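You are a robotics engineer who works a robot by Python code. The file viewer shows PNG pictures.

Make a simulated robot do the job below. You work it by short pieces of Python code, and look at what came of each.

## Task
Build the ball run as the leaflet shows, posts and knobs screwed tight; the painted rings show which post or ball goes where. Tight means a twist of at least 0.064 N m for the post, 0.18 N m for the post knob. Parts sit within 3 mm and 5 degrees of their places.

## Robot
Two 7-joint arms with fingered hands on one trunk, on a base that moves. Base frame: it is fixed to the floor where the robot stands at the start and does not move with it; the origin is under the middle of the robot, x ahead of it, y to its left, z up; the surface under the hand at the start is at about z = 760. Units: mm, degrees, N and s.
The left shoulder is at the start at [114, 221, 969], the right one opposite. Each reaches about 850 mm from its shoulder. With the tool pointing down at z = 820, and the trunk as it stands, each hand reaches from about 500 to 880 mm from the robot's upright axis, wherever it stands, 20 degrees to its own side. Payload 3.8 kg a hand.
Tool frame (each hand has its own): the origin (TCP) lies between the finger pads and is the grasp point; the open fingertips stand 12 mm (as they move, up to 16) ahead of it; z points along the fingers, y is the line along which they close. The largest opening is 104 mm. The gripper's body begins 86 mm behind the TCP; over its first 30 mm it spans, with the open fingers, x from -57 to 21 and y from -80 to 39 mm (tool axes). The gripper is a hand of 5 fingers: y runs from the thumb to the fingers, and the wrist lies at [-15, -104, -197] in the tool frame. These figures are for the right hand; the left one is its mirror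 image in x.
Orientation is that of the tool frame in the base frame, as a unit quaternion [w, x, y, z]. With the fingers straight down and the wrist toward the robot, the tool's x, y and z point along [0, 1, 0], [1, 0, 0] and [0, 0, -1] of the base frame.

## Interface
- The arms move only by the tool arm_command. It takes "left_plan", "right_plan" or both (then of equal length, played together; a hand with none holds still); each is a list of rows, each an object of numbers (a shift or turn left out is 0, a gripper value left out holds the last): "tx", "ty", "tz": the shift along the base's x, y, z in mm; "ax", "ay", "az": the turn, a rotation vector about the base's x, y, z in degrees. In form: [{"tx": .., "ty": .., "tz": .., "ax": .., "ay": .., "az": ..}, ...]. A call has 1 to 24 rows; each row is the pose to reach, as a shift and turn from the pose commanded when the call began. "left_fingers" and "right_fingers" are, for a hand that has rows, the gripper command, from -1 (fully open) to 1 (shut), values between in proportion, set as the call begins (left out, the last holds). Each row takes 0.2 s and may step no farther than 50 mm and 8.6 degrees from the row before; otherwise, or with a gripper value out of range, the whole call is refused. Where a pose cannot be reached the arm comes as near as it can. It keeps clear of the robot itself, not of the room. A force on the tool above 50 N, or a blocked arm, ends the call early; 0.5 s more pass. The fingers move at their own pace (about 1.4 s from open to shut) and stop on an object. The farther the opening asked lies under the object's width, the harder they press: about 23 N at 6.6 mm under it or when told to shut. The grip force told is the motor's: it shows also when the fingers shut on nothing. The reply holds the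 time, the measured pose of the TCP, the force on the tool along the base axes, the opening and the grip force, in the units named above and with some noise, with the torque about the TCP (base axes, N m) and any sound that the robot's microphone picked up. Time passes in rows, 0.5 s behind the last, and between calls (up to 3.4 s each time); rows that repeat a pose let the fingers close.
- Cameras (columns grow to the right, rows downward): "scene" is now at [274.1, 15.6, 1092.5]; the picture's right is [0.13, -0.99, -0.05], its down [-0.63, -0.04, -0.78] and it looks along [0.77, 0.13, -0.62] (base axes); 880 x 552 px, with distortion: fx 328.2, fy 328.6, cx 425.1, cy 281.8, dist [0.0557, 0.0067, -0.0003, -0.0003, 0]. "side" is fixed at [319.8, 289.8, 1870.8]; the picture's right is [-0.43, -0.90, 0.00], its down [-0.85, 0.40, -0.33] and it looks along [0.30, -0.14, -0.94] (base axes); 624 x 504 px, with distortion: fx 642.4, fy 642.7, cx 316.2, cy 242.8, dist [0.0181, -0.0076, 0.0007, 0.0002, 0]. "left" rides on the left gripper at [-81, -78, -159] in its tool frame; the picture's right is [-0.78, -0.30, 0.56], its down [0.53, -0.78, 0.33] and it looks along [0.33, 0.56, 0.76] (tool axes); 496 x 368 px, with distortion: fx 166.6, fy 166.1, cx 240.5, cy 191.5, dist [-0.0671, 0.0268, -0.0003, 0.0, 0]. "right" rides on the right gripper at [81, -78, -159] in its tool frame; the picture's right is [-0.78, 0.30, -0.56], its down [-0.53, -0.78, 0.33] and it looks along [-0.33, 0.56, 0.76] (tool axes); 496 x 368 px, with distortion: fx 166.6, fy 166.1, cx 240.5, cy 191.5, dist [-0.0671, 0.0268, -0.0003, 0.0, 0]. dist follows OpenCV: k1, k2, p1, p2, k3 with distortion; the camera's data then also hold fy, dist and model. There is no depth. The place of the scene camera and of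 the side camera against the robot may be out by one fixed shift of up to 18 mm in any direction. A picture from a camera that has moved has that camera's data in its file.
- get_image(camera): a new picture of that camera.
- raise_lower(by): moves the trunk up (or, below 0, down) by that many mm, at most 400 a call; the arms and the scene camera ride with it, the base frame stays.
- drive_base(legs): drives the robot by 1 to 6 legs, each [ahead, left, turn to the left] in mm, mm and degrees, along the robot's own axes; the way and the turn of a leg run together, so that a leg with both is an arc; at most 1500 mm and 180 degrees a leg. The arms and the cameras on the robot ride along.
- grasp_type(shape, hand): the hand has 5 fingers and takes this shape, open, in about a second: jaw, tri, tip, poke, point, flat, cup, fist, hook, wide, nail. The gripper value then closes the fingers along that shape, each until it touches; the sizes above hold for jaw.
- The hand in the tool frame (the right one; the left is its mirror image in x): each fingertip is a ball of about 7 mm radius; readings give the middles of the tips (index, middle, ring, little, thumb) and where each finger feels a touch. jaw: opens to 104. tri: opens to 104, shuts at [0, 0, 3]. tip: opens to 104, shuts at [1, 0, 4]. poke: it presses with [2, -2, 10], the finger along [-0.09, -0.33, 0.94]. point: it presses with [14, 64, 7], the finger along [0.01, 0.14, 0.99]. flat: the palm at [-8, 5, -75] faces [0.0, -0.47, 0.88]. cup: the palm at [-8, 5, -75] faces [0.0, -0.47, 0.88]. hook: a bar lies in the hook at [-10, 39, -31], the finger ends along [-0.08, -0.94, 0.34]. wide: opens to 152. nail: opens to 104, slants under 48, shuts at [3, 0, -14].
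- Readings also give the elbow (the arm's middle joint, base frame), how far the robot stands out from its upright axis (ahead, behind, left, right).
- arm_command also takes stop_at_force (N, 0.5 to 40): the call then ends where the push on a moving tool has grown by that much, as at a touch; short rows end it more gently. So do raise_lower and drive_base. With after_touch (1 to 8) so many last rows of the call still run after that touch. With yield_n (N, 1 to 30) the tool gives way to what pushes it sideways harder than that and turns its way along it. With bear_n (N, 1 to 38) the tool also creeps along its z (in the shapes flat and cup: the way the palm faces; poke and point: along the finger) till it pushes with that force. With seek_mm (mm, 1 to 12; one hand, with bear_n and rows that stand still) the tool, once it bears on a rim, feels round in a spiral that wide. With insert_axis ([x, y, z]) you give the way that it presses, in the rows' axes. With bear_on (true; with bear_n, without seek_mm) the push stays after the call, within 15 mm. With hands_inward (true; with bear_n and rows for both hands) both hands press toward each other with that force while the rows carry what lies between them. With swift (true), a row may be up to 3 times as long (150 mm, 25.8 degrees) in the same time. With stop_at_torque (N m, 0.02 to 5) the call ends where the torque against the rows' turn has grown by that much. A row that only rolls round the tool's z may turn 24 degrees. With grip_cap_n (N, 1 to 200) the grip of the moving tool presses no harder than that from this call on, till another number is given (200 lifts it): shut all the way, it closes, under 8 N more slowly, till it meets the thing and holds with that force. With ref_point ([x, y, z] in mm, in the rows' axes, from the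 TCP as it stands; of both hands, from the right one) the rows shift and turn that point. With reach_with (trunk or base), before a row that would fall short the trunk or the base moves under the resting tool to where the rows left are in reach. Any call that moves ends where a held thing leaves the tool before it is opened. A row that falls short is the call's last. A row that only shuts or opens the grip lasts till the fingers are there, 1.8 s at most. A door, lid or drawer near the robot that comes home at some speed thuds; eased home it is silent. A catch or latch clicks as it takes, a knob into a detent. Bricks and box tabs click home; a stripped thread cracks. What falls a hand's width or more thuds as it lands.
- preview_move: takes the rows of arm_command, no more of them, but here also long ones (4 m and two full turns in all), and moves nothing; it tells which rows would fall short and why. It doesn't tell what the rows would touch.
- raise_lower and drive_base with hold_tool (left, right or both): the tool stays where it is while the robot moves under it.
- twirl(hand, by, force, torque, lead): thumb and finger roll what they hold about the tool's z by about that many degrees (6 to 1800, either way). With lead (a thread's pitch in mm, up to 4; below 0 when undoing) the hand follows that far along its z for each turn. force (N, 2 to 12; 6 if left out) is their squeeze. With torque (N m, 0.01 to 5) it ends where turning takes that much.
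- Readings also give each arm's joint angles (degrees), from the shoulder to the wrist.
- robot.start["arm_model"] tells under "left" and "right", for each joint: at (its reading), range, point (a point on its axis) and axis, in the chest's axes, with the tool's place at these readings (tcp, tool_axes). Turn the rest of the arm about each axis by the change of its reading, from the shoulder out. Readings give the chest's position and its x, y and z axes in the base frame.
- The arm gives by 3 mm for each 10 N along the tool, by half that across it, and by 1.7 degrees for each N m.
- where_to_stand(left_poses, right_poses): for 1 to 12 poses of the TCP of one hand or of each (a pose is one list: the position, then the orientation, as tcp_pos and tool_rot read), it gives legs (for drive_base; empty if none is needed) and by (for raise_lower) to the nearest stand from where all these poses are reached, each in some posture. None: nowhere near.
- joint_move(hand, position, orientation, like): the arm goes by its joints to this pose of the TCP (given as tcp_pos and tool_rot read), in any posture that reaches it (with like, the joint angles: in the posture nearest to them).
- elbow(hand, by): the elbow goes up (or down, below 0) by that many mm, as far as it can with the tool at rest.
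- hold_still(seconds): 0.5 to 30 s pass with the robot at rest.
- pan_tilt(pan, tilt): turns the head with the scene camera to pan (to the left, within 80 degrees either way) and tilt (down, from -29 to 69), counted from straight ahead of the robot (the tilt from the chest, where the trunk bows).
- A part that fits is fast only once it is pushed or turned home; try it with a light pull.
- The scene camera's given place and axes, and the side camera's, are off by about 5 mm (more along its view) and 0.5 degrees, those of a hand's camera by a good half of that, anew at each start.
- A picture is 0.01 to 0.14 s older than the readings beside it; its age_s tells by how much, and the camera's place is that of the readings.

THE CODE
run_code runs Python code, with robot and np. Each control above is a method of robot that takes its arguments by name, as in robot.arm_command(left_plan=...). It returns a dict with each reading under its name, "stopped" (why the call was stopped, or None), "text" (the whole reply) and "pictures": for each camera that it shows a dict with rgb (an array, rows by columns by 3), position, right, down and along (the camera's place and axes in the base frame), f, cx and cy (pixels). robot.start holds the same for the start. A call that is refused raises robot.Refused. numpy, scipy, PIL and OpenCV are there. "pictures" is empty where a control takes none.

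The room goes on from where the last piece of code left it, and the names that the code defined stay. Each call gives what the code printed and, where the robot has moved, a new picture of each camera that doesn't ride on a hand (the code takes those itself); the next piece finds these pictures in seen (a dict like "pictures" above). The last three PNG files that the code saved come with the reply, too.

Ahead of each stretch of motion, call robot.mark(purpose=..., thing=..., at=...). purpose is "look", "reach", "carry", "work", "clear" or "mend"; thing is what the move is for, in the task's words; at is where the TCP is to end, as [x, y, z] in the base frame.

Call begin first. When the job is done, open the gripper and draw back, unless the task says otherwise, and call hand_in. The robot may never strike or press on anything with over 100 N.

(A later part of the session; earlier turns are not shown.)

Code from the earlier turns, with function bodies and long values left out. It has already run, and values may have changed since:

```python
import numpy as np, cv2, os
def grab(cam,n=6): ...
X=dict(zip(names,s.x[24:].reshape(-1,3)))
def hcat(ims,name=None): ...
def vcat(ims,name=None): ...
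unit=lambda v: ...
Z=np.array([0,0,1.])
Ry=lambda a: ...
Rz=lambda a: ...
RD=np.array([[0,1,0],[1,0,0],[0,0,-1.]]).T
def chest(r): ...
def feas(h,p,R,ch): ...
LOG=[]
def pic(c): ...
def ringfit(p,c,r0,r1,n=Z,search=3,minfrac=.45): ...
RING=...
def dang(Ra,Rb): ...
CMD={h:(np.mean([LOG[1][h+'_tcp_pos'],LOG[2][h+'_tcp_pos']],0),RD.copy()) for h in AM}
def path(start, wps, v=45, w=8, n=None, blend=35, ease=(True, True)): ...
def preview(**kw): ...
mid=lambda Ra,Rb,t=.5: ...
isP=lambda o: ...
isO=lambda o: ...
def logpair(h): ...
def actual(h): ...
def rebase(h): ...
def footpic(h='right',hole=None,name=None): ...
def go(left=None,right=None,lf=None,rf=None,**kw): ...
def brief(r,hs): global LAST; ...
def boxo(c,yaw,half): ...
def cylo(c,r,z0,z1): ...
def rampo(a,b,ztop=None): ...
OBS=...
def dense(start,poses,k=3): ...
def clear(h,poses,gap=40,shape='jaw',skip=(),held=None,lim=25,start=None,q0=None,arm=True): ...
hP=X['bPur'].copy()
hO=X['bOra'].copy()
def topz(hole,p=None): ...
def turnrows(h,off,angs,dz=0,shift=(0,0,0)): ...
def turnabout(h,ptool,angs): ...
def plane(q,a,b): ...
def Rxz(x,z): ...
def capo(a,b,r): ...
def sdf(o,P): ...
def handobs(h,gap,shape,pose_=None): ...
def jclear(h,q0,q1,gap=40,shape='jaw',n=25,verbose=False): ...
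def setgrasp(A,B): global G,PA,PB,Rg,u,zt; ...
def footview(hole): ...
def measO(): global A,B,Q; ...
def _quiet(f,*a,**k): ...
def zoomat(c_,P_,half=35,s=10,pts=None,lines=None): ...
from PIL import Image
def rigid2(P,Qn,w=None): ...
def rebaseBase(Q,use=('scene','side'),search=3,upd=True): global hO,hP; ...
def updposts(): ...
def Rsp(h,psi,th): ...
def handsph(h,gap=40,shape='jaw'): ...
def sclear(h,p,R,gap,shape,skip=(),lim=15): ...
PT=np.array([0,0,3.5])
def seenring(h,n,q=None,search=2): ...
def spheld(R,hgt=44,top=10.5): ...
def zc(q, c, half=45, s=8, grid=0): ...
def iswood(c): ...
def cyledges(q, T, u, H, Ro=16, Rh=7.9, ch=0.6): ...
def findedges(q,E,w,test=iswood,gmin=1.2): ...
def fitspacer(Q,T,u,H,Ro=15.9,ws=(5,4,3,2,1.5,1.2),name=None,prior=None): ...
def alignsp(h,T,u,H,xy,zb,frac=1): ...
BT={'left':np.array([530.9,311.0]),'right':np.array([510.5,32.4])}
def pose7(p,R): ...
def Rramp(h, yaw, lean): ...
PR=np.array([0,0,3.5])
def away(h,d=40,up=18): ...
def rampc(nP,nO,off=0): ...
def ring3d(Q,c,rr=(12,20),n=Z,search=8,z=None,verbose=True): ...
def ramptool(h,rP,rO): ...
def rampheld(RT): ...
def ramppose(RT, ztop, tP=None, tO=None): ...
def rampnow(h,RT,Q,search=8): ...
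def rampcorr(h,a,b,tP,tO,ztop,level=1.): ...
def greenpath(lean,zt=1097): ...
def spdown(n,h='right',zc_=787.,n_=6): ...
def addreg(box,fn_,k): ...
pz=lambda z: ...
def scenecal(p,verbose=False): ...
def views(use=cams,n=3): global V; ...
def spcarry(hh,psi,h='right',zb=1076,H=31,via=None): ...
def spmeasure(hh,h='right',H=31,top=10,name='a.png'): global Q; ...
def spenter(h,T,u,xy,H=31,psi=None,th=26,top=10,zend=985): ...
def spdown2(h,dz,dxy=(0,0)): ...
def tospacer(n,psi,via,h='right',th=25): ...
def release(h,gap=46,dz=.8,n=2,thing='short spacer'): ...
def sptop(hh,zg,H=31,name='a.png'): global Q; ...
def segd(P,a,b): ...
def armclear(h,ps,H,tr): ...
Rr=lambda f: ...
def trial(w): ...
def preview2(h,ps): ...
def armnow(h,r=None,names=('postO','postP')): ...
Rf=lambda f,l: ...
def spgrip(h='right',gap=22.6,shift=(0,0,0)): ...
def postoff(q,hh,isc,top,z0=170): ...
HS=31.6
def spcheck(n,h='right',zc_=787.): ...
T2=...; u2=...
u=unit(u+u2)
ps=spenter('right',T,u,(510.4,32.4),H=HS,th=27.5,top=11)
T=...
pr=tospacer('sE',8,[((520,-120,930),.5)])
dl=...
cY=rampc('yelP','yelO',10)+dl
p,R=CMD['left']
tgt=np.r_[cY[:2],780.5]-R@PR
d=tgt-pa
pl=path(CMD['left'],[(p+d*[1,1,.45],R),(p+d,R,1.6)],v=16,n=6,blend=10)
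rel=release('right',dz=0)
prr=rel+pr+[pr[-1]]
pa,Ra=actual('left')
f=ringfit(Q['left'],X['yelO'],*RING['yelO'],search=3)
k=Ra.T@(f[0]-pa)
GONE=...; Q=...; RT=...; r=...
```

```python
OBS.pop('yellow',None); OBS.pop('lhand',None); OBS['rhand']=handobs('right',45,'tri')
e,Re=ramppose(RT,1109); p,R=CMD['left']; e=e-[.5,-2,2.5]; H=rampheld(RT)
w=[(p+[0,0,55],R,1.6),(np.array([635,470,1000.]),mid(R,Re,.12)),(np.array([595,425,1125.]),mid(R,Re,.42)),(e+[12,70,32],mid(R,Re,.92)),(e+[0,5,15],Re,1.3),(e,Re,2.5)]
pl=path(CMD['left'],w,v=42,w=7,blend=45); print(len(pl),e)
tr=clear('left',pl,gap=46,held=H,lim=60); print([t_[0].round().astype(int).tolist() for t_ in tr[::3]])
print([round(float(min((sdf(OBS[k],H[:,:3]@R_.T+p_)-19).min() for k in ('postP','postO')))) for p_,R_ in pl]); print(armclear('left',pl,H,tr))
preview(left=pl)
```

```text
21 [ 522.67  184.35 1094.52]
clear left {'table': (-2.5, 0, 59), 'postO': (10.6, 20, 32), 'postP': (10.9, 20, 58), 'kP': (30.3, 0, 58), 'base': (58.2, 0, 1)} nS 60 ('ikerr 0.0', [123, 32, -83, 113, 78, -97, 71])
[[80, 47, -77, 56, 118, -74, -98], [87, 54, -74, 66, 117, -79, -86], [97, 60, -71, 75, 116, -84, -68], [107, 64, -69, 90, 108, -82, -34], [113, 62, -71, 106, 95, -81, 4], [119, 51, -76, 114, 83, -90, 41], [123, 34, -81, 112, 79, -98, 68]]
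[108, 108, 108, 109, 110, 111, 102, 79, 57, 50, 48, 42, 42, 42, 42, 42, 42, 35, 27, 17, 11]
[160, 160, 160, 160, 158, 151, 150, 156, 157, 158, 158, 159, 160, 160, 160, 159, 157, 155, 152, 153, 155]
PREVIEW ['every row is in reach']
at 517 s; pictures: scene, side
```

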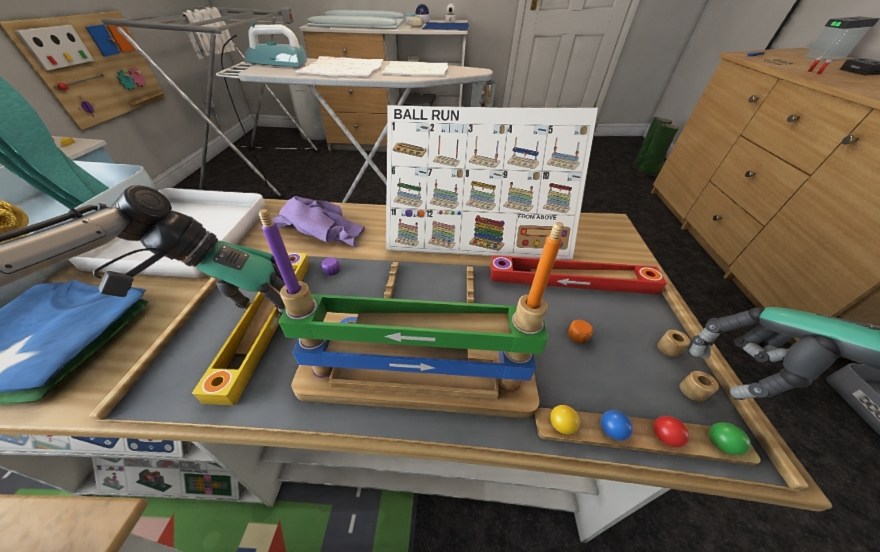

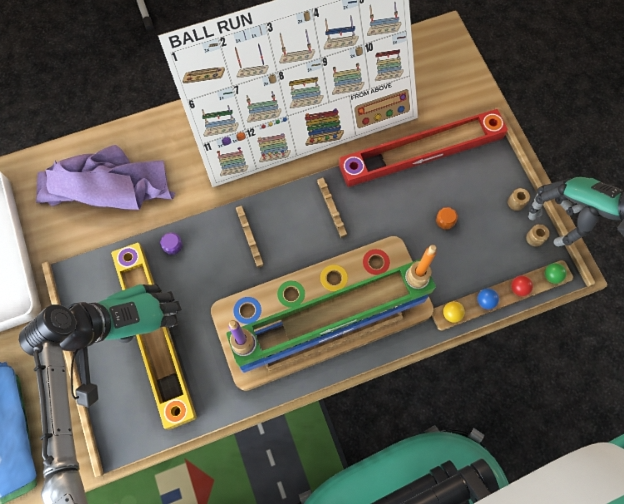

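```python
robot.mark(purpose='carry',thing='yellow ramp',at=[float(v) for v in e])
r=go(left=[CMD['left']]+pl+[pl[-1]],lf=34.5)
Q=views(n=3); Q2={k:Q[k] for k in ('scene','side')}; a,b=rampnow('left',RT,Q2,search=7)
vcat([hcat([zc(Q[k],np.r_[hh[:2],1085.],50,5) for k in ('scene','side','left')]) for hh in (hP,hO)],'a.png')
print('P',postoff(Q['scene'],hP,isP,BT['left']),'O',postoff(Q['scene'],hO,isO,BT['right']))
```

```text
t 522.4  
  left [ 524.1  182.7 1097.4] err [ 1.43 -1.65  2.88] [-0.1 -0.1 -0.1] F [-0.6, -0.1, -0.6]  M [-0.01, -0.01, 0.03] gap 39.9 grip 19.1 q [124, 31, -84, 112, 79, -97, 71] touch [[-5.3, 23.6, 4.7], [10.3, 24.0, 3.6], [28.4, 22.7, 0.2], [42.0, 22.4, -7.3], [-0.4, -26.1, 3.6]]
   ring [ 531.91  312.06 1107.51] [('scene', np.float64(1.0), 0.28), ('side', np.float64(1.0), 0.28)]
   ring [ 511.32   33.78 1109.3 ] [('scene', np.float64(1.0), 0.02), ('side', np.float64(1.0), 0.02)]
P in tool [129.7  -1.9   8.5] was [128.8  -2.9   6.1]
O in tool [-146.4    1.5  -31.3] was [-146.7    0.4  -32.8]
P (-0.43, array([-0.5 ,  0.87, -0.  ]), 8) O (-0.08, array([0.42, 0.91, 0.  ]), 16)
at 522 s; pictures: scene, side, a.png
```

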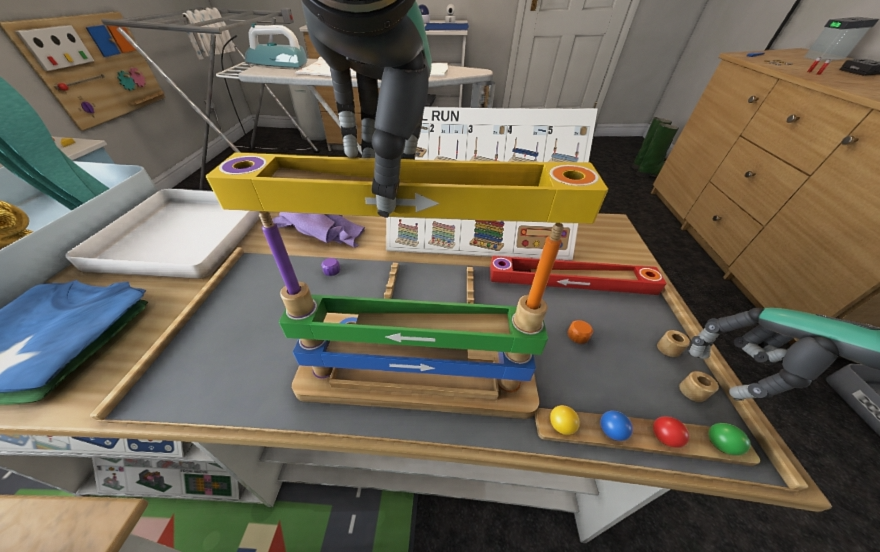

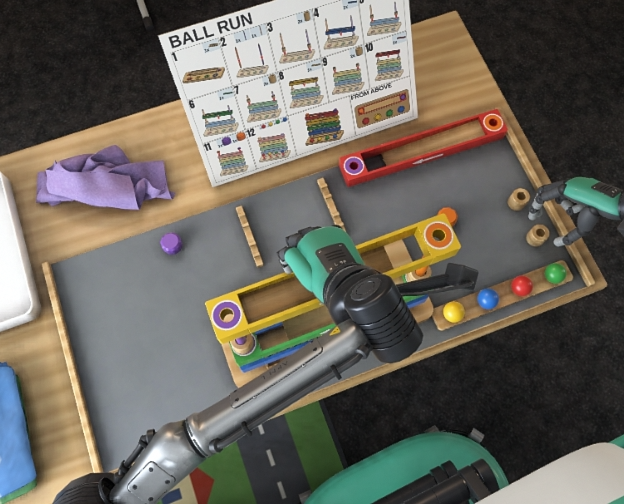

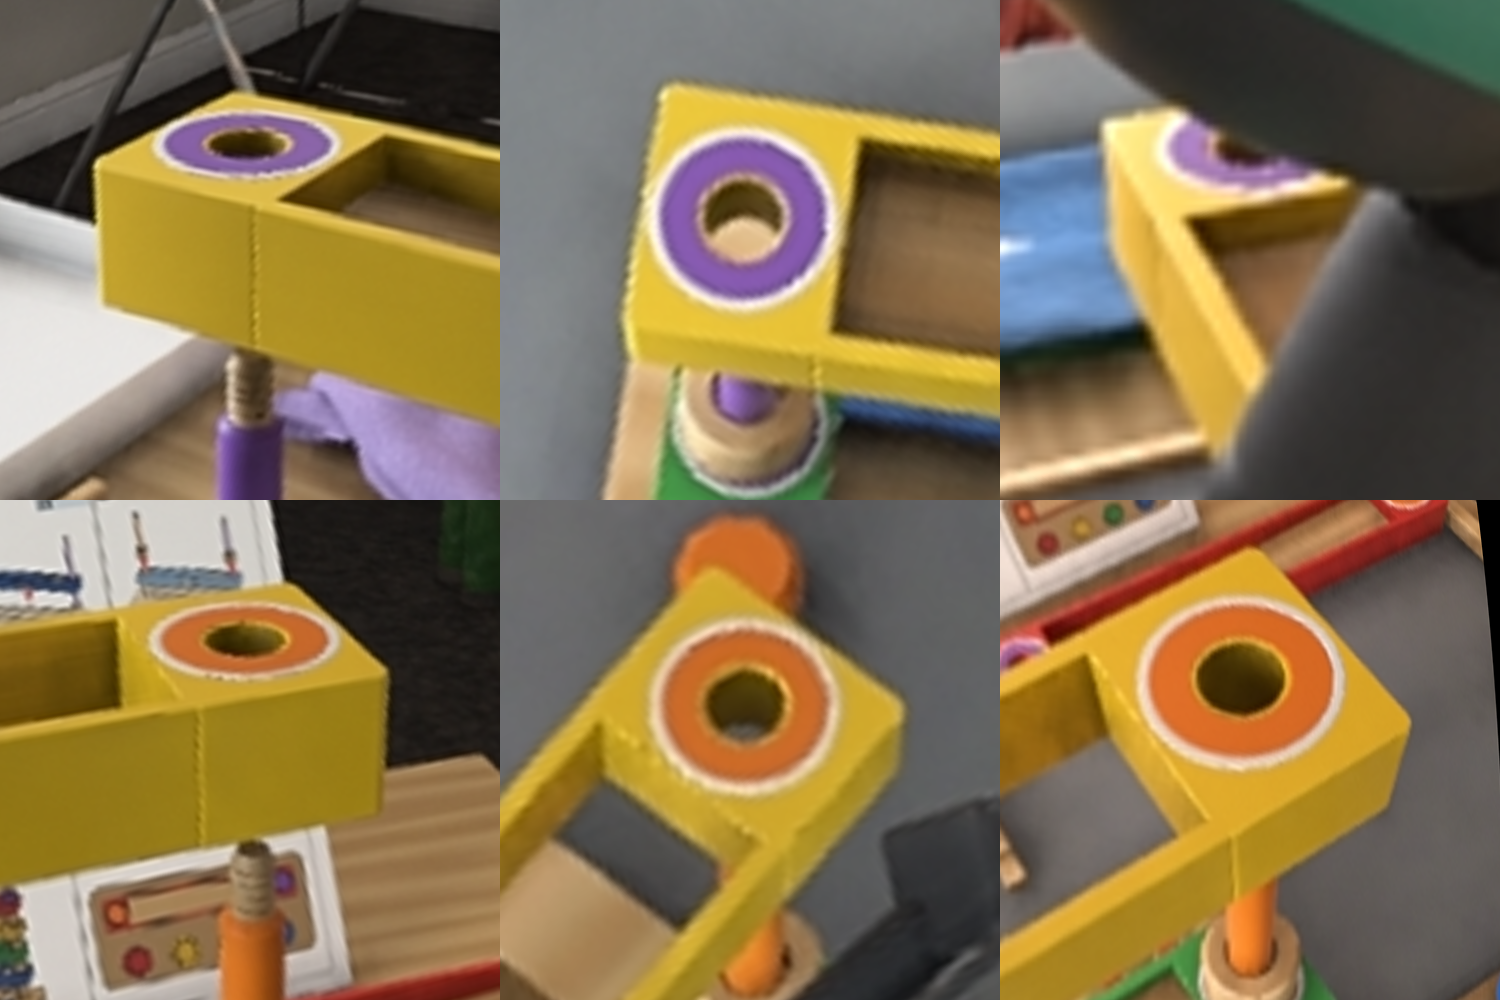

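```python
def ramproll(Q,a,b,test,ts=(-10,-5,0,5,10)):
    u=unit(a-b); w=unit(np.cross(Z,u)); up=np.cross(u,w)   # w: toward the robot
    out={}
    for k,q in Q.items():
        for nm,c in (('P',a),('O',b)):
            E=[]
            for t_ in ts:
                p_=c+u*t_+w*23.8-up*29.8; m=unit(np.cross(u,p_-q['position'])); m=m if m@(w-up)>0 else -m; E.append((p_,m,0))
            F=findedges(q,E,3,test=test); d=[(f-e_[0])@e_[1] for f,e_ in zip(F,E) if f is not None]
            if d: 
                m=E[0][1]; dm=np.cross(u,w*24-up*30)@m   # edge shift per radian of roll about u
                out[k+nm]=(round(float(np.median(d)),2),round(float(np.degrees(np.median(d)/dm)),1),len(d))
    print('roll about O->P axis',out); return out
isY=lambda c:c[0]>90 and c[2]<.5*c[0] and c[1]>.7*c[0]
ramproll(Q2,a,b,isY,ts=(-14,-10,10,14,-25,25))
```

```text
roll about O->P axis {'sceneP': (0.58, -7.9, 5), 'sceneO': (0.53, -7.2, 4), 'sideP': (1.2, 2.9, 5), 'sideO': (1.06, 2.5, 5)}
at 522 s; pictures: none, as the robot has not moved
```

```python
pa,Ra=actual('left'); RT=(Ra.T@(a-pa),Ra.T@(b-pa),RT[2])
tP=np.r_[531.0,310.8,0]; tO=np.r_[510.5,32.3,0]
def rampenter(h,a,b,zend=44):
    t1=rampcorr(h,a,b,tP,tO,1102); p,R=CMD[h]; print(t1[0]-p,dang(t1[1],R))
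    return [(p+(t1[0]-p)*np.array([t_,t_,t_**1.5]),mid(R,t1[1],t_)) for t_ in (.4,.8,1)]+[(t1[0]-[0,0,z_],t1[1]) for z_ in np.r_[2,5,np.arange(9,zend+.1,5)]]
pl=rampenter('left',a,b)
r=go(left=pl+[pl[-1]]*2,stop_at_force=2.5)
Q=views(('scene','side'),n=2); a=ring3d(Q,np.r_[hP[:2],1058],search=3); b=ring3d(Q,np.r_[hO[:2],1058],search=3)
ZY=986.3
if not r['stopped'] and abs(a[2]-b[2])<4 and np.linalg.norm(r['left_mean force'][:2])<2:
    dz=(a[2]+b[2])/2-ZY+1.2
    pl=[(CMD['left'][0]-[0,0,dz*t_],CMD['left'][1]) for t_ in np.linspace(0,1,6)[1:]]
    r=go(left=pl+[pl[-1]]*2,stop_at_force=2.5)
    Q=views(('scene','side'),n=2); a=ring3d(Q,np.r_[hP[:2],ZY],search=3); b=ring3d(Q,np.r_[hO[:2],ZY],search=3)
```

```text
[-0.86 -1.31 -6.35] [ 0.37 -0.03  0.02]
t 525.6  
  left [ 522.3  181.6 1046.4] err [ 0.49 -1.44  2.22] [ 0.  -0.1 -0.1] F [0.2, -0.6, -2.0] [0.17, 0.19, -1.44] M [0.0, 0.03, -0.01] gap 39.9 grip 19.1 q [121, 32, -88, 117, 74, -94, 76] touch [[-6.4, 23.4, 4.0], [11.4, 23.1, 4.4], [27.0, 23.2, 1.4], None, [-0.3, -27.8, 2.8]]
   ring [ 530.95  310.53 1058.68] [('scene', np.float64(1.0), 0.1), ('side', np.float64(1.0), 0.1)]
   ring [ 509.72   32.14 1058.38] [('scene', np.float64(1.0), 0.0), ('side', np.float64(1.0), 0.0)]
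t 529.4 STOP: stopped in row 7 (left hand): the force on the tool changed by as much as was asked; the commanded pose now lies on the row's line, as far along as the tool got 
  left [522.4 181.3 975.6] err [ 0.59 -1.74  4.86] [ 0.  -0.1 -0.1] F [-0.3, 0.5, -1.1] [-0.44, -0.25, 0.96] M [-0.02, 0.03, -0.03] gap 39.9 grip 18.9 q [115, 32, -94, 121, 65, -89, 81] touch [[-5.4, 24.2, 3.9], [11.1, 23.1, 4.1], [28.1, 22.6, 0.7], None, [0.3, -27.2, 3.2]]
   ring [531.3  310.18 986.33] [('scene', np.float64(0.88), 0.19), ('side', np.float64(0.92), 0.19)]
   ring [510.71  31.78 986.72] [('scene', np.float64(0.88), 0.0), ('side', np.float64(0.9), 0.0)]
at 529 s; pictures: scene, side
```

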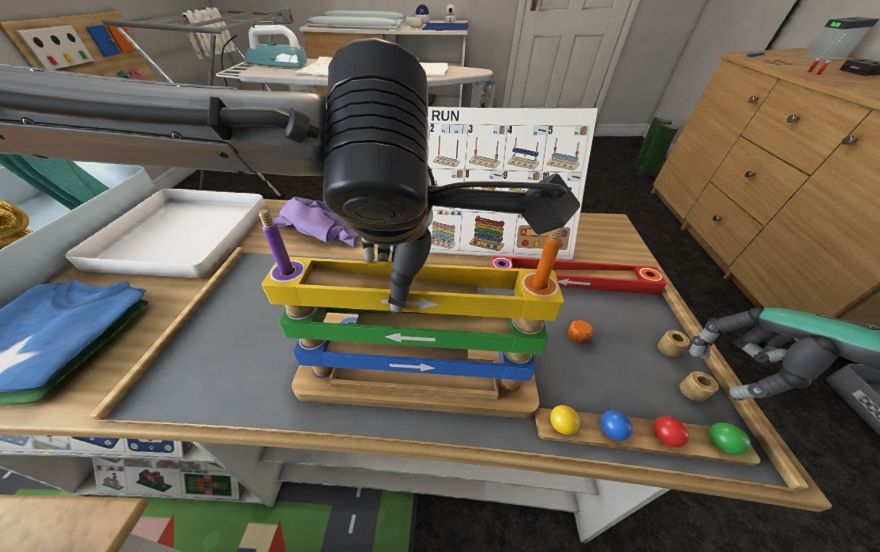

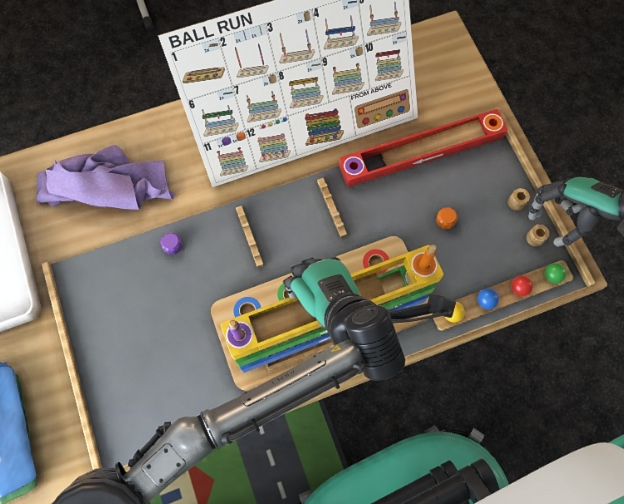

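```python
OBS['yellow']=rampo(np.r_[hP[:2],986.5],np.r_[hO[:2],986.5]); OBS.pop('rhand',None)
for r_ in LOG:
    if 'fingers rolled' in r_['text']: print(r_['clock'],[l for l in r_['text'].split('\n') if any(k in l for k in('rolled','strokes','stopped','_shape','_finger_gap','tcp_pos'))])
RK=Rz(-20)@RD; hovK=np.r_[X['kP'][:2],845.]-[0,-1.5,3]
print([(lambda b:b and (int(b[0]),b[1].round().astype(int).tolist()))(feas('left',p_,RK,chest(LAST))) for p_ in (np.r_[X['kP'][:2],783],np.r_[hP[:2],1090])])
p,R=CMD['left']
w=[(p+[0,0,45],R,1.6),(np.array([560,215,1100.]),mid(R,RK,.15)),(np.array([640,320,1100.]),mid(R,RK,.55)),(hovK+[-25,5,80],RK),(hovK,RK,1.3)]
pl=path(CMD['left'],w,v=45,blend=50); print(len(pl))
tr=clear('left',pl,gap=66,lim=70); print([t_[0].round().astype(int).tolist() for t_ in tr[::3]]); preview(left=pl)
pr=spdown('sE',n_=5)
```

```text
59.1 ['left_tcp_pos: [530.2, 310.9, 1051.0]', 'left_finger_gap: 17.6', 'left_shape: tip', 'right_tcp_pos: [530.6, 311.6, 926.8]', 'right_finger_gap: 25.5', 'right_shape: jaw', 'fingers rolled: 357.0', 'strokes: 10']
99.4 ['left_tcp_pos: [528.3, 311.3, 1042.6]', 'left_finger_gap: 17.7', 'left_shape: tip', 'right_tcp_pos: [530.6, 311.6, 926.8]', 'right_finger_gap: 25.5', 'right_shape: jaw', 'fingers rolled: 719.0', 'strokes: 19']
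124.2 ['left_tcp_pos: [530.1, 311.5, 1042.1]', 'left_finger_gap: 26.1', 'left_shape: tip', 'right_tcp_pos: [703.1, 181.3, 830.0]', 'right_finger_gap: 34.2', 'right_shape: jaw', 'fingers rolled: 137.0', 'strokes: 2']
145.4 ['left_tcp_pos: [528.5, 312.7, 1039.4]', 'left_finger_gap: 19.2', 'left_shape: tip', 'right_tcp_pos: [703.2, 181.4, 829.9]', 'right_finger_gap: 34.2', 'right_shape: jaw', 'fingers rolled: 358.0', 'strokes: 8']
286.0 ['left_tcp_pos: [512.7, 37.4, 906.2]', 'left_finger_gap: 22.9', 'left_shape: jaw', 'right_tcp_pos: [508.9, 31.0, 1042.6]', 'right_finger_gap: 18.4', 'right_shape: tip', 'fingers rolled: 881.0', 'strokes: 20', 'stopped: the twist at the wrist rose to the torque asked for']
[(46, [82, 29, -80, 49, 78, -43, -1]), (23, [108, 62, -68, 120, 85, -84, 40])]
16
clear left {'yellow': (7.0, 0, 22), 'postP': (45.2, 6, 22), 'green': (45.8, 0, 0), 'kP': (46.5, 15, 0), 'table': (64.7, 15, 0)} nS 32 ('ikerr 0.0', [90, 33, -86, 55, 83, -47, 3])
[[116, 32, -93, 120, 67, -90, 80], [123, 36, -86, 111, 77, -91, 65], [119, 47, -85, 99, 80, -81, 40], [108, 48, -87, 87, 79, -66, 25], [97, 40, -87, 67, 83, -53, 8], [90, 33, -86, 55, 83, -47, 3]]
PREVIEW ['every row is in reach']
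sE seen [-0.87  0.95  0.  ]
d [  2.04   1.27 -39.98] {'table': (9.6, 4), 'sF': (10.0, 5)}
at 529 s; pictures: scene, side
```

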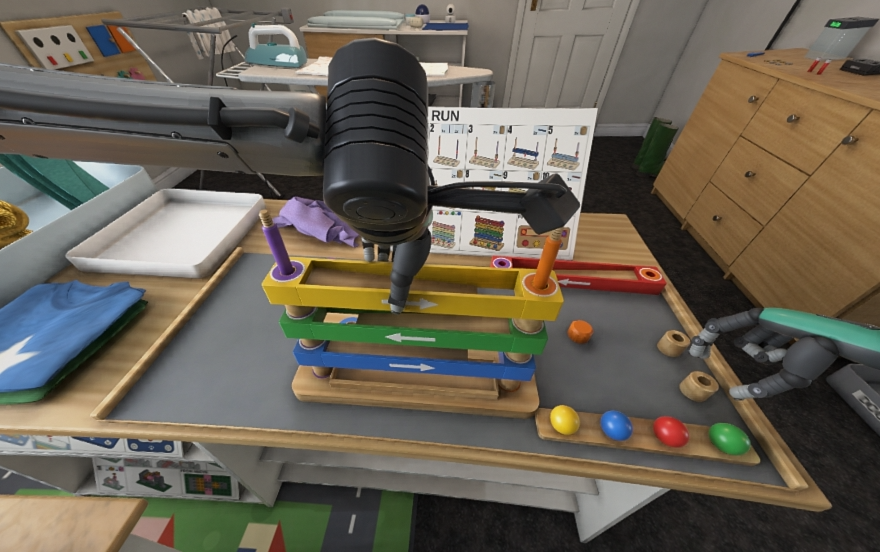

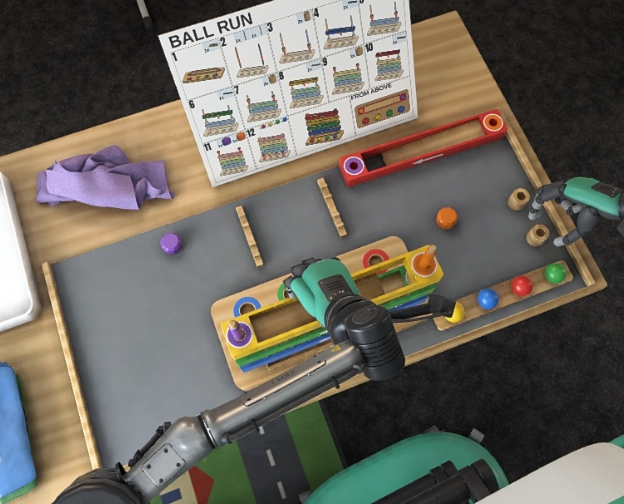

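```python
r=go(left=release('left',dz=0,n=3,thing='yellow ramp')+pl[:2],lf=66)
robot.mark(purpose='reach',thing='short spacer',at=[float(v) for v in pr[-1][0]])
pl2=pl[2:]+[pl[-1]]
r=go(left=pl2,right=[CMD['right']]*(len(pl2)-len(pr)-1)+pr)
k=spcheck('sE'); OBS['lhand']=handobs('left',66,'jaw')
Image.fromarray(grab('right',2)['rgb'][130:290,150:330]).resize((900,800),Image.BICUBIC).save('c.png')
```

```text
t 531.9  
  left [ 523.1  184.7 1017.7] err [-1.91  2.14  1.23] [ 0.1 -0.1  0. ] F [0.4, 0.0, 0.9]  M [0.01, 0.01, -0.02] gap 67.7 grip 0.0 q [118, 33, -90, 119, 70, -92, 77] touch 
t 535.1  
  left [782.8 362.6 843.1] err [-0.4  0.8  1.1] [-0.1 -0.3 -0.2] F [-0.3, 1.2, 0.3]  M [-0.01, -0.01, -0.01] gap 67.7 grip 0.1 q [90, 34, -87, 56, 84, -46, 3] touch 
  right [ 514.5 -240.8  789.9] err [-1.13 -1.42 -0.29] [-0.1  0.3 -0.3] F [0.9, 0.3, -0.5]  M [0.01, 0.02, -0.01] gap 44.6 grip 0.1 q [106, 94, -121, 101, 122, -33, -18] touch 
sE axis in tool [ 0.62 -0.54  2.87]
at 535 s; pictures: scene, side, c.png
```

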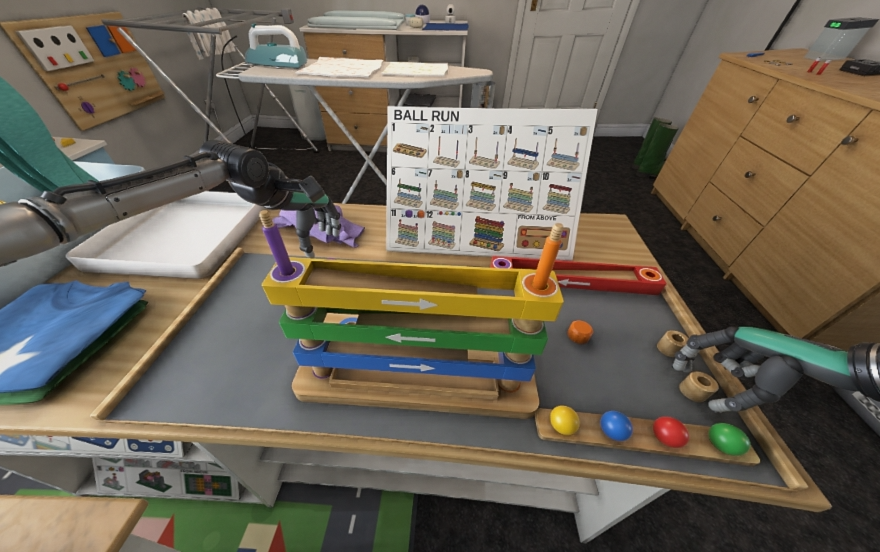

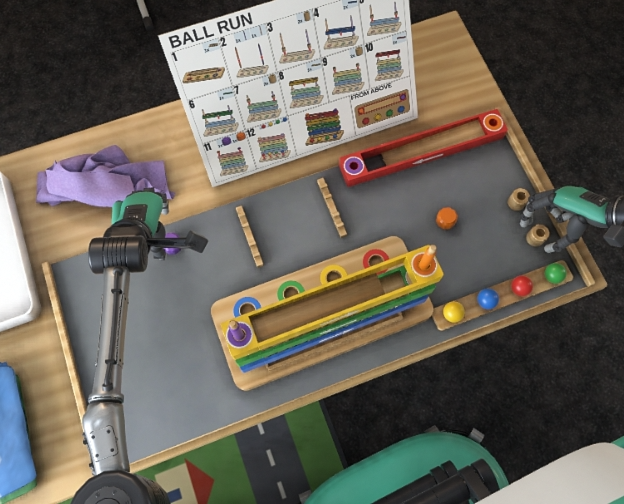

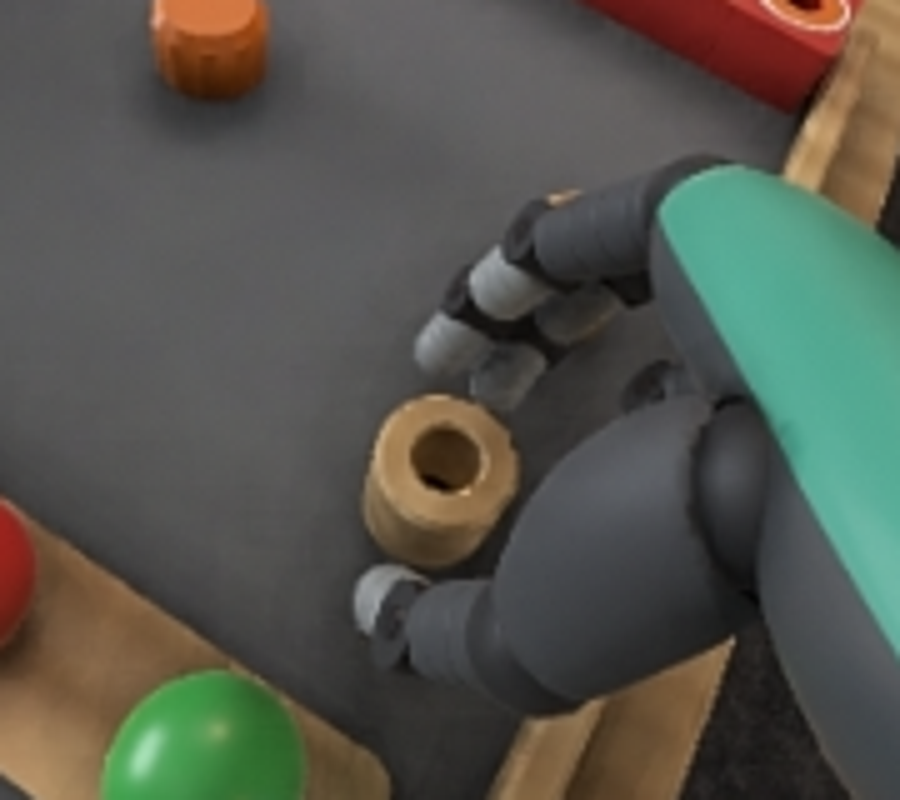

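```python
OBS.pop('sE'); GONE|={'sE'}
ok=spgrip(shift=(.4,-.5,0))
def spcarry(hh,psi,h='right',zb=1076,H=31.6,via=None,err=(-3,-.8,-1)):
    p,R=CMD[h]; Re=Rsp(h,psi,23); e=np.r_[hh[:2],zb+H-10.]-Re@PT-np.array(err); dirv=unit((p-e)*[1,1,0])
    if via is None: w=[(p+[0,0,45],R,1.5),(e+dirv*70+[0,0,-15],mid(R,Re,.8)),(e+dirv*20+[0,0,16],Re,1.3),(e,Re,2)]
    else: w=[(p+[0,0,45],R,1.5)]+[(np.array(v_,float),mid(R,Re,t_)) for v_,t_ in via]+[(e+dirv*30+[0,0,20],Re,1.2),(e,Re,2)]
    ps=path(CMD[h],w,v=44,blend=35); clear(h,ps,gap=27,shape='tri',held=spheld(R,H),lim=60); r_=preview(**{h:ps}); print(len(ps)); return ps
pr=spcarry(hP,15,via=[((515,-130,1060),.4),((518,-10,1150),.6),((525,170,1145),.9)])
```

```text
t 536.8  
  right [ 514.5 -240.4  791.2] err [-0.58 -1.31  0.84] [-0.1  0.3 -0.3] F [0.7, 0.0, -0.4] [0.09, -0.38, 0.45] M [-0.01, 0.03, -0.02] gap 24.9 grip 9.0 q [106, 95, -121, 101, 122, -33, -18] touch [[8.6, 13.8, 3.7], [-5.7, 15.6, 5.0], None, None, [1.1, -15.1, 3.0]]
clear right {'table': (-0.4, 0, 33), 'postP': (9.5, 20, 33), 'sF': (14.6, 0, 5), 'ballG': (26.2, 0, 24), 'rail': (33.0, 0, 33), 'postO': (56.5, 12, 33)} nS 34 ('ikerr 0.0', [121, 16, -86, 96, 83, -65, 80])
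PREVIEW ['every row is in reach']
21
at 537 s; pictures: scene, side
```

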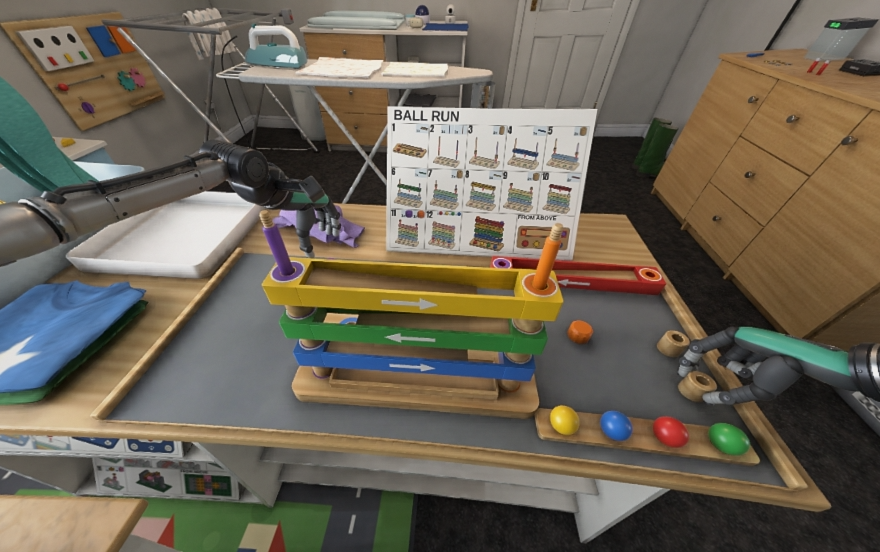

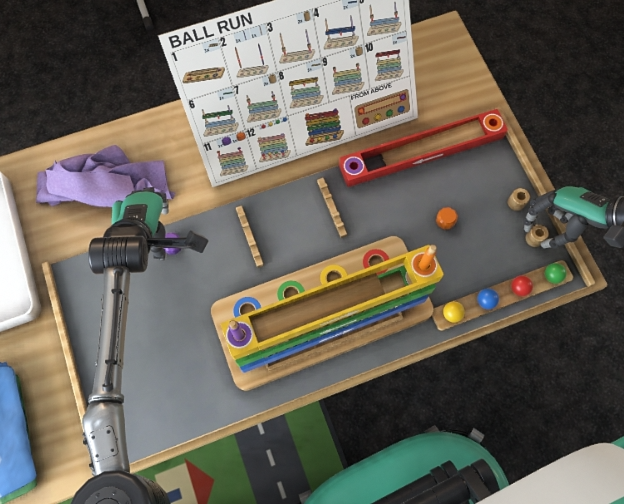

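```python
robot.mark(purpose='carry',thing='short spacer to the purple post',at=[float(v) for v in pr[-1][0]])
r=go(right=pr+[pr[-1]])
def spmeasure(hh,h='right',H=31.6,top=10,name='a.png'):
    global Q
    Q=views(('scene','side',h),n=4); pa,Ra=actual(h); ims=[]; Re=Ra@Ry(-3)
    u0=unit(Ra@np.array([.33,.03,-.94]))
    T,u=fitspacer(Q,pa+Ra@PT+u0*top,u0,H,name=ims)
    T2,u2=fitspacer({k:Q[k] for k in ('scene','side')},T,u,H,ws=(2,1.5,1.2),name=ims)
    print('post',postoff(Q['scene'],hh,isP if hh is hP else isO,BT['left' if hh is hP else 'right'],215),'in tool',(Ra.T@(T-pa)).round(1),(Ra.T@u).round(3)); vcat(ims,name)
    T=(T+T2)/2; u=unit(u+u2); print('bottom',(T-u*H).round(2)); return T,u
T,u=spmeasure(hP)
```

```text
t 542.1  
  right [ 533.4  309.9 1101.5] err [-1.22 -0.33 -0.32] [-0.1  0.4 -0.4] F [0.0, -0.1, 0.5]  M [-0.02, -0.02, 0.02] gap 24.4 grip 5.9 q [129, 16, -93, 96, 89, -60, 81] touch [[7.1, 14.0, 3.4], [-5.7, 14.8, 4.6], None, None, [1.0, -15.0, 3.0]]
  n {'scene': (36, 0.26), 'side': (49, 0.13), 'right': (25, 0.35)} dr [0.06 0.22] top [ 533.52  310.35 1108.37] lean [ 2.6 -1.9]
  n {'scene': (39, 0.22), 'side': (49, 0.09)} dr [0.06 0.15] top [ 533.38  310.14 1108.46] lean [ 1.9 -2.5]
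post (-0.13, array([-0.5 ,  0.87, -0.  ]), 9) in tool [ 1.8  1.4 -5.1] [ 0.35  0.03 -0.94]
bottom [ 532.2   311.45 1076.86]
at 542 s; pictures: scene, side, a.png
```

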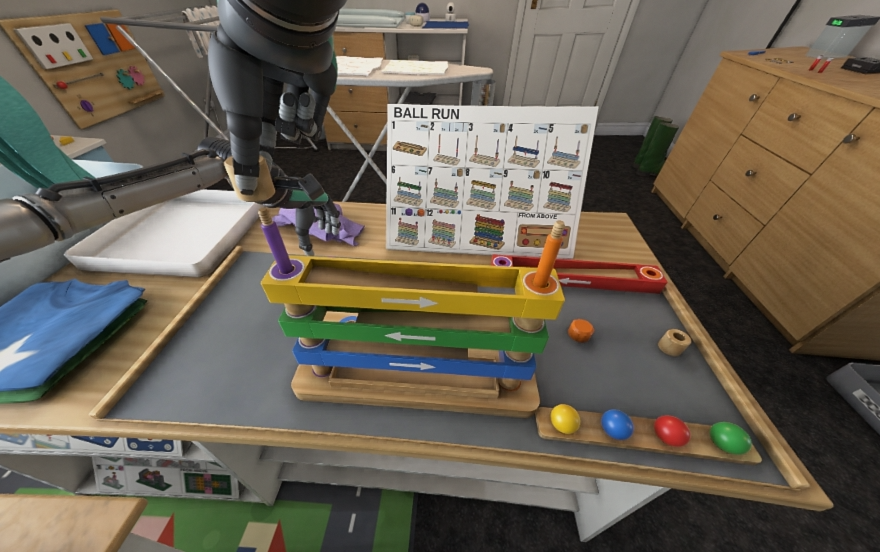

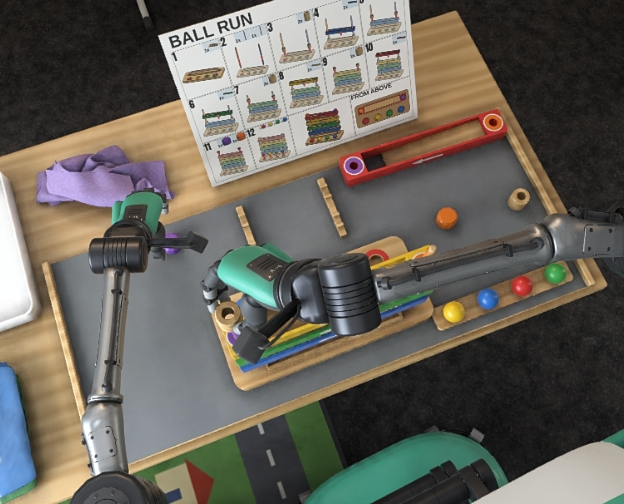

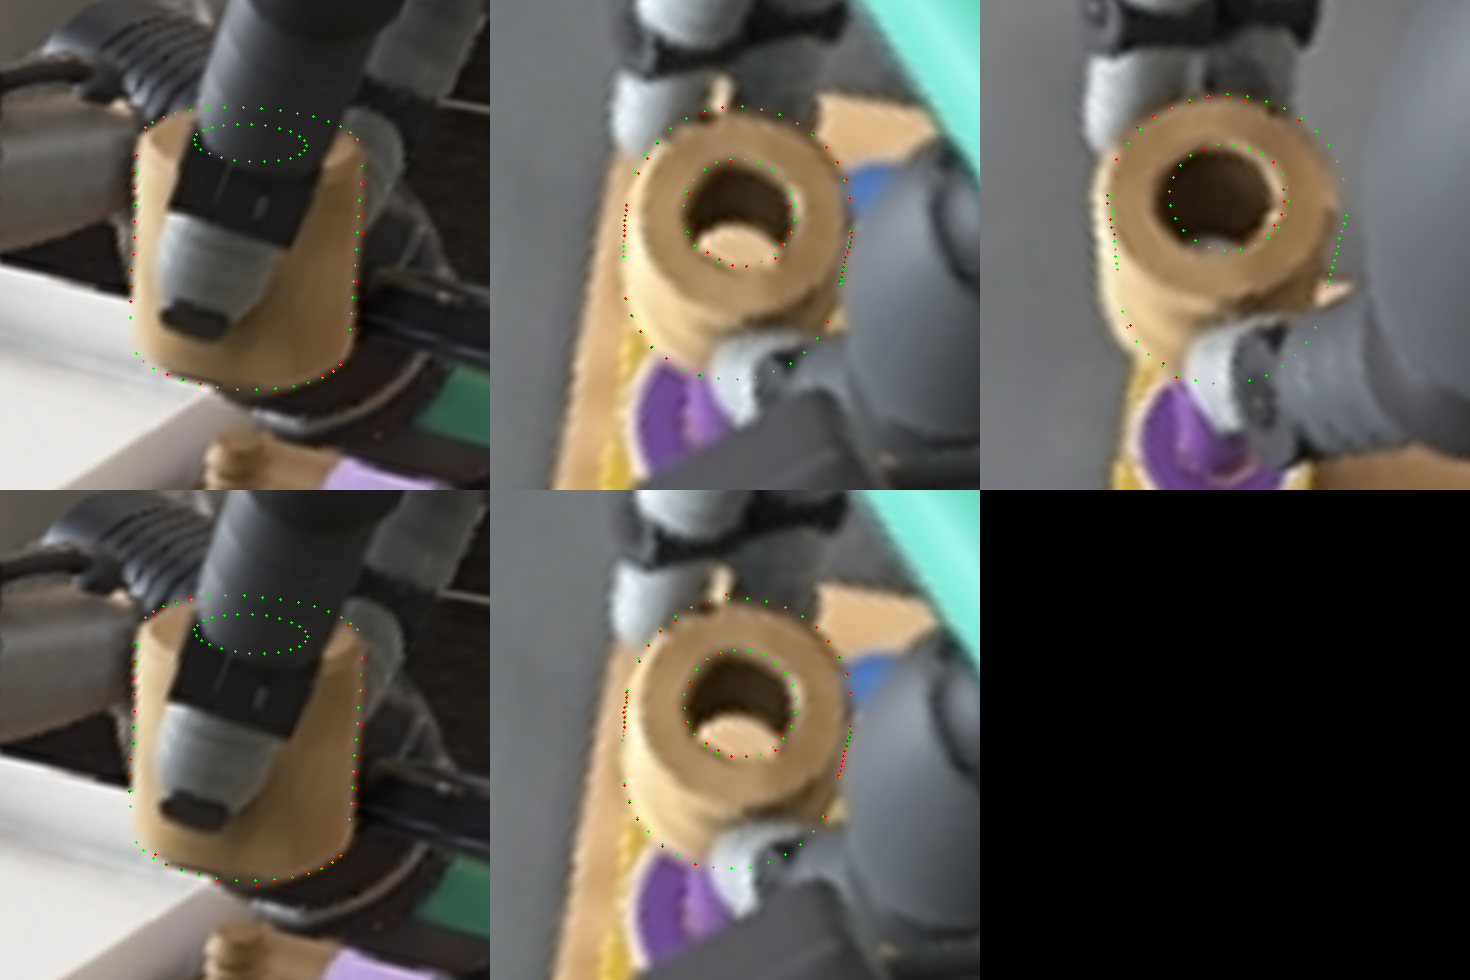

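```python
ps=spenter('right',T,u,tP,H=HS,th=21,zend=986.3)
r=go(right=ps+[ps[-1]]*2,stop_at_force=2.5); T=sptop(hP,1018.,HS)
OBS['s4P']=cylo(hP,16,986.5,1018.1)
pr=tospacer('sF',8,[((555,170,1085),.3),((585,20,1100),.55),((590,-160,1000),.85)])
```

```text
[-2.23  0.35 -7.86] [-2.2  -2.28 -0.  ]
tilt 20.3 -> [ 0.36  0.03 -0.93] pinch [-1.7  1.   4.2]
t 547.3 STOP: stopped in row 23 (right hand): the force on the tool changed by as much as was asked; the commanded pose now lies on the row's line, as far along as the tool got 
  right [ 530.2  309.4 1011.1] err [-2.2  -1.12 -0.16] [-0.3  0.1 -0.2] F [0.2, -0.7, 1.0] [0.53, -0.41, 0.91] M [0.0, -0.01, 0.01] gap 23.7 grip 7.9 q [123, 15, -101, 104, 74, -54, 91] touch [[7.6, 14.5, 3.4], [-6.9, 14.4, 5.3], None, None, [0.9, -15.0, 3.2]]
  n {'scene': (33, 0.15), 'side': (11, 0.15), 'right': (32, 0.2)} dr [-0.1  -0.16] top [ 529.62  310.89 1017.66] lean [2.8 2. ]
clear right {'s4P': (3.3, 0, 0), 'postP': (12.4, 0, 0), 'yellow': (13.8, 0, 4), 'sF': (22.5, 18, 4), 'postO': (39.2, 7, 22)} nS 32 ('ikerr 0.0', [91, 83, -98, 88, 124, -39, -15])
PREVIEW ['every row is in reach']
19 {'table': (9.6, 4)}
at 547 s; pictures: scene, side, a.png
```

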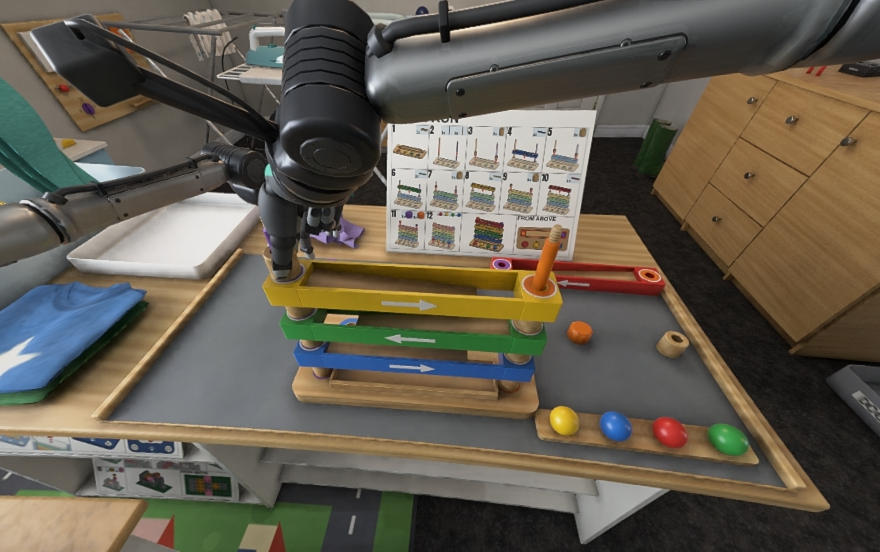

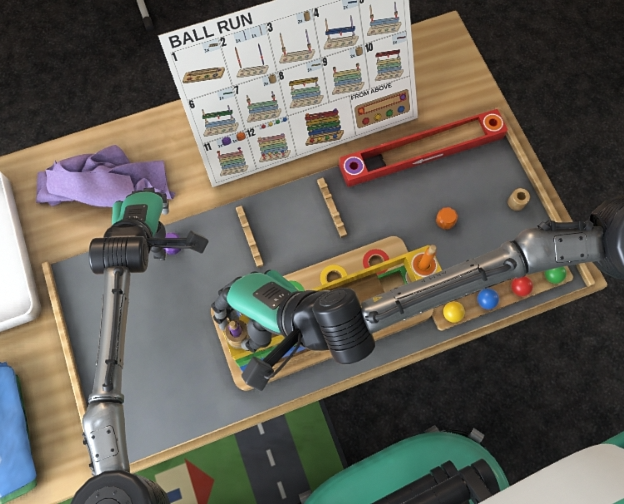

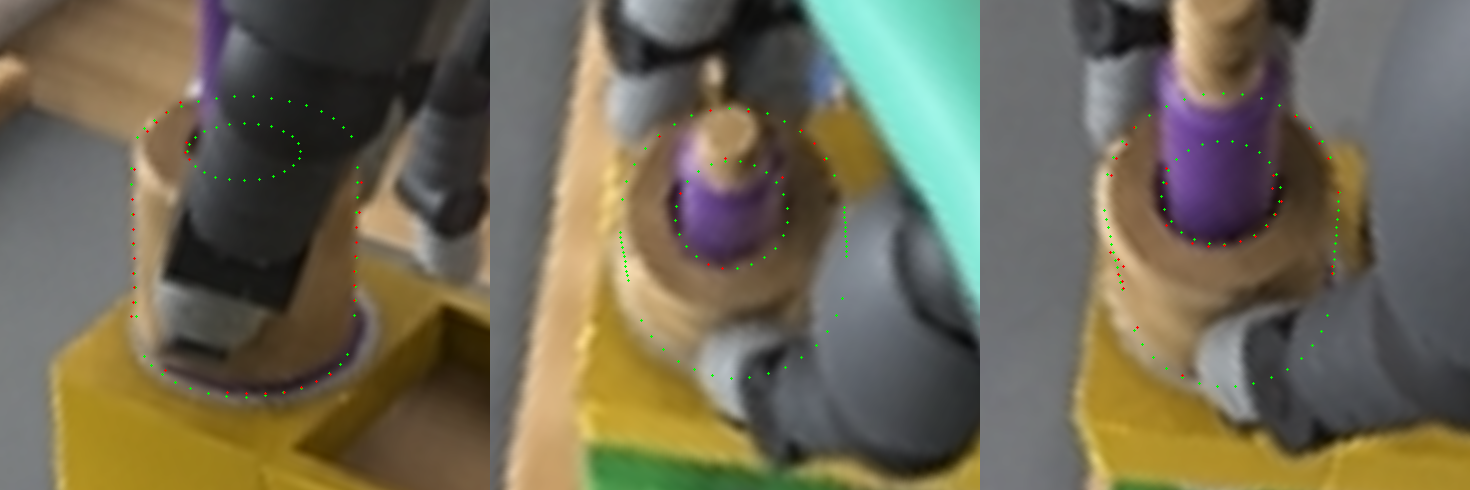

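```python
r=go(right=release('right',dz=0,n=3)+pr[:3],rf=47)
robot.mark(purpose='reach',thing='short spacer',at=[float(v) for v in pr[-1][0]])
r=go(right=pr[3:]+[pr[-1]])
pr=spdown('sF',n_=5); r=go(right=pr+[pr[-1]]); k=spcheck('sF')
Image.fromarray(grab('right',2)['rgb'][130:290,150:330]).resize((900,800),Image.BICUBIC).save('c.png')
```

```text
t 550.7  
  right [ 542.9  242.8 1043.9] err [ 0.99  2.1  -0.23] [-0.3 -0.1 -0.1] F [-0.4, 0.5, -0.5]  M [0.02, -0.02, 0.0] gap 46.4 grip 0.1 q [126, 28, -100, 110, 80, -55, 83] touch 
t 554.8  
  right [ 589.7 -245.4  831.7] err [1.6  1.21 1.53] [-0.5  0.1 -0.3] F [1.2, 0.1, -0.3]  M [0.02, 0.03, 0.01] gap 46.4 grip 0.0 q [92, 82, -100, 88, 124, -39, -15] touch 
sF seen [-0.23 -0.12  0.  ]
d [ -0.63  -0.02 -40.97] {'table': (9.6, 4)}
t 556.4  
  right [ 588.2 -244.5  789.4] err [0.73 2.12 0.19] [-0.4  0.2 -0.2] F [0.4, 0.0, 0.2]  M [0.03, 0.02, -0.01] gap 46.4 grip 0.2 q [86, 80, -100, 84, 129, -34, -21] touch 
sF axis in tool [0.14 0.57 2.73]
at 556 s; pictures: scene, side, c.png
```

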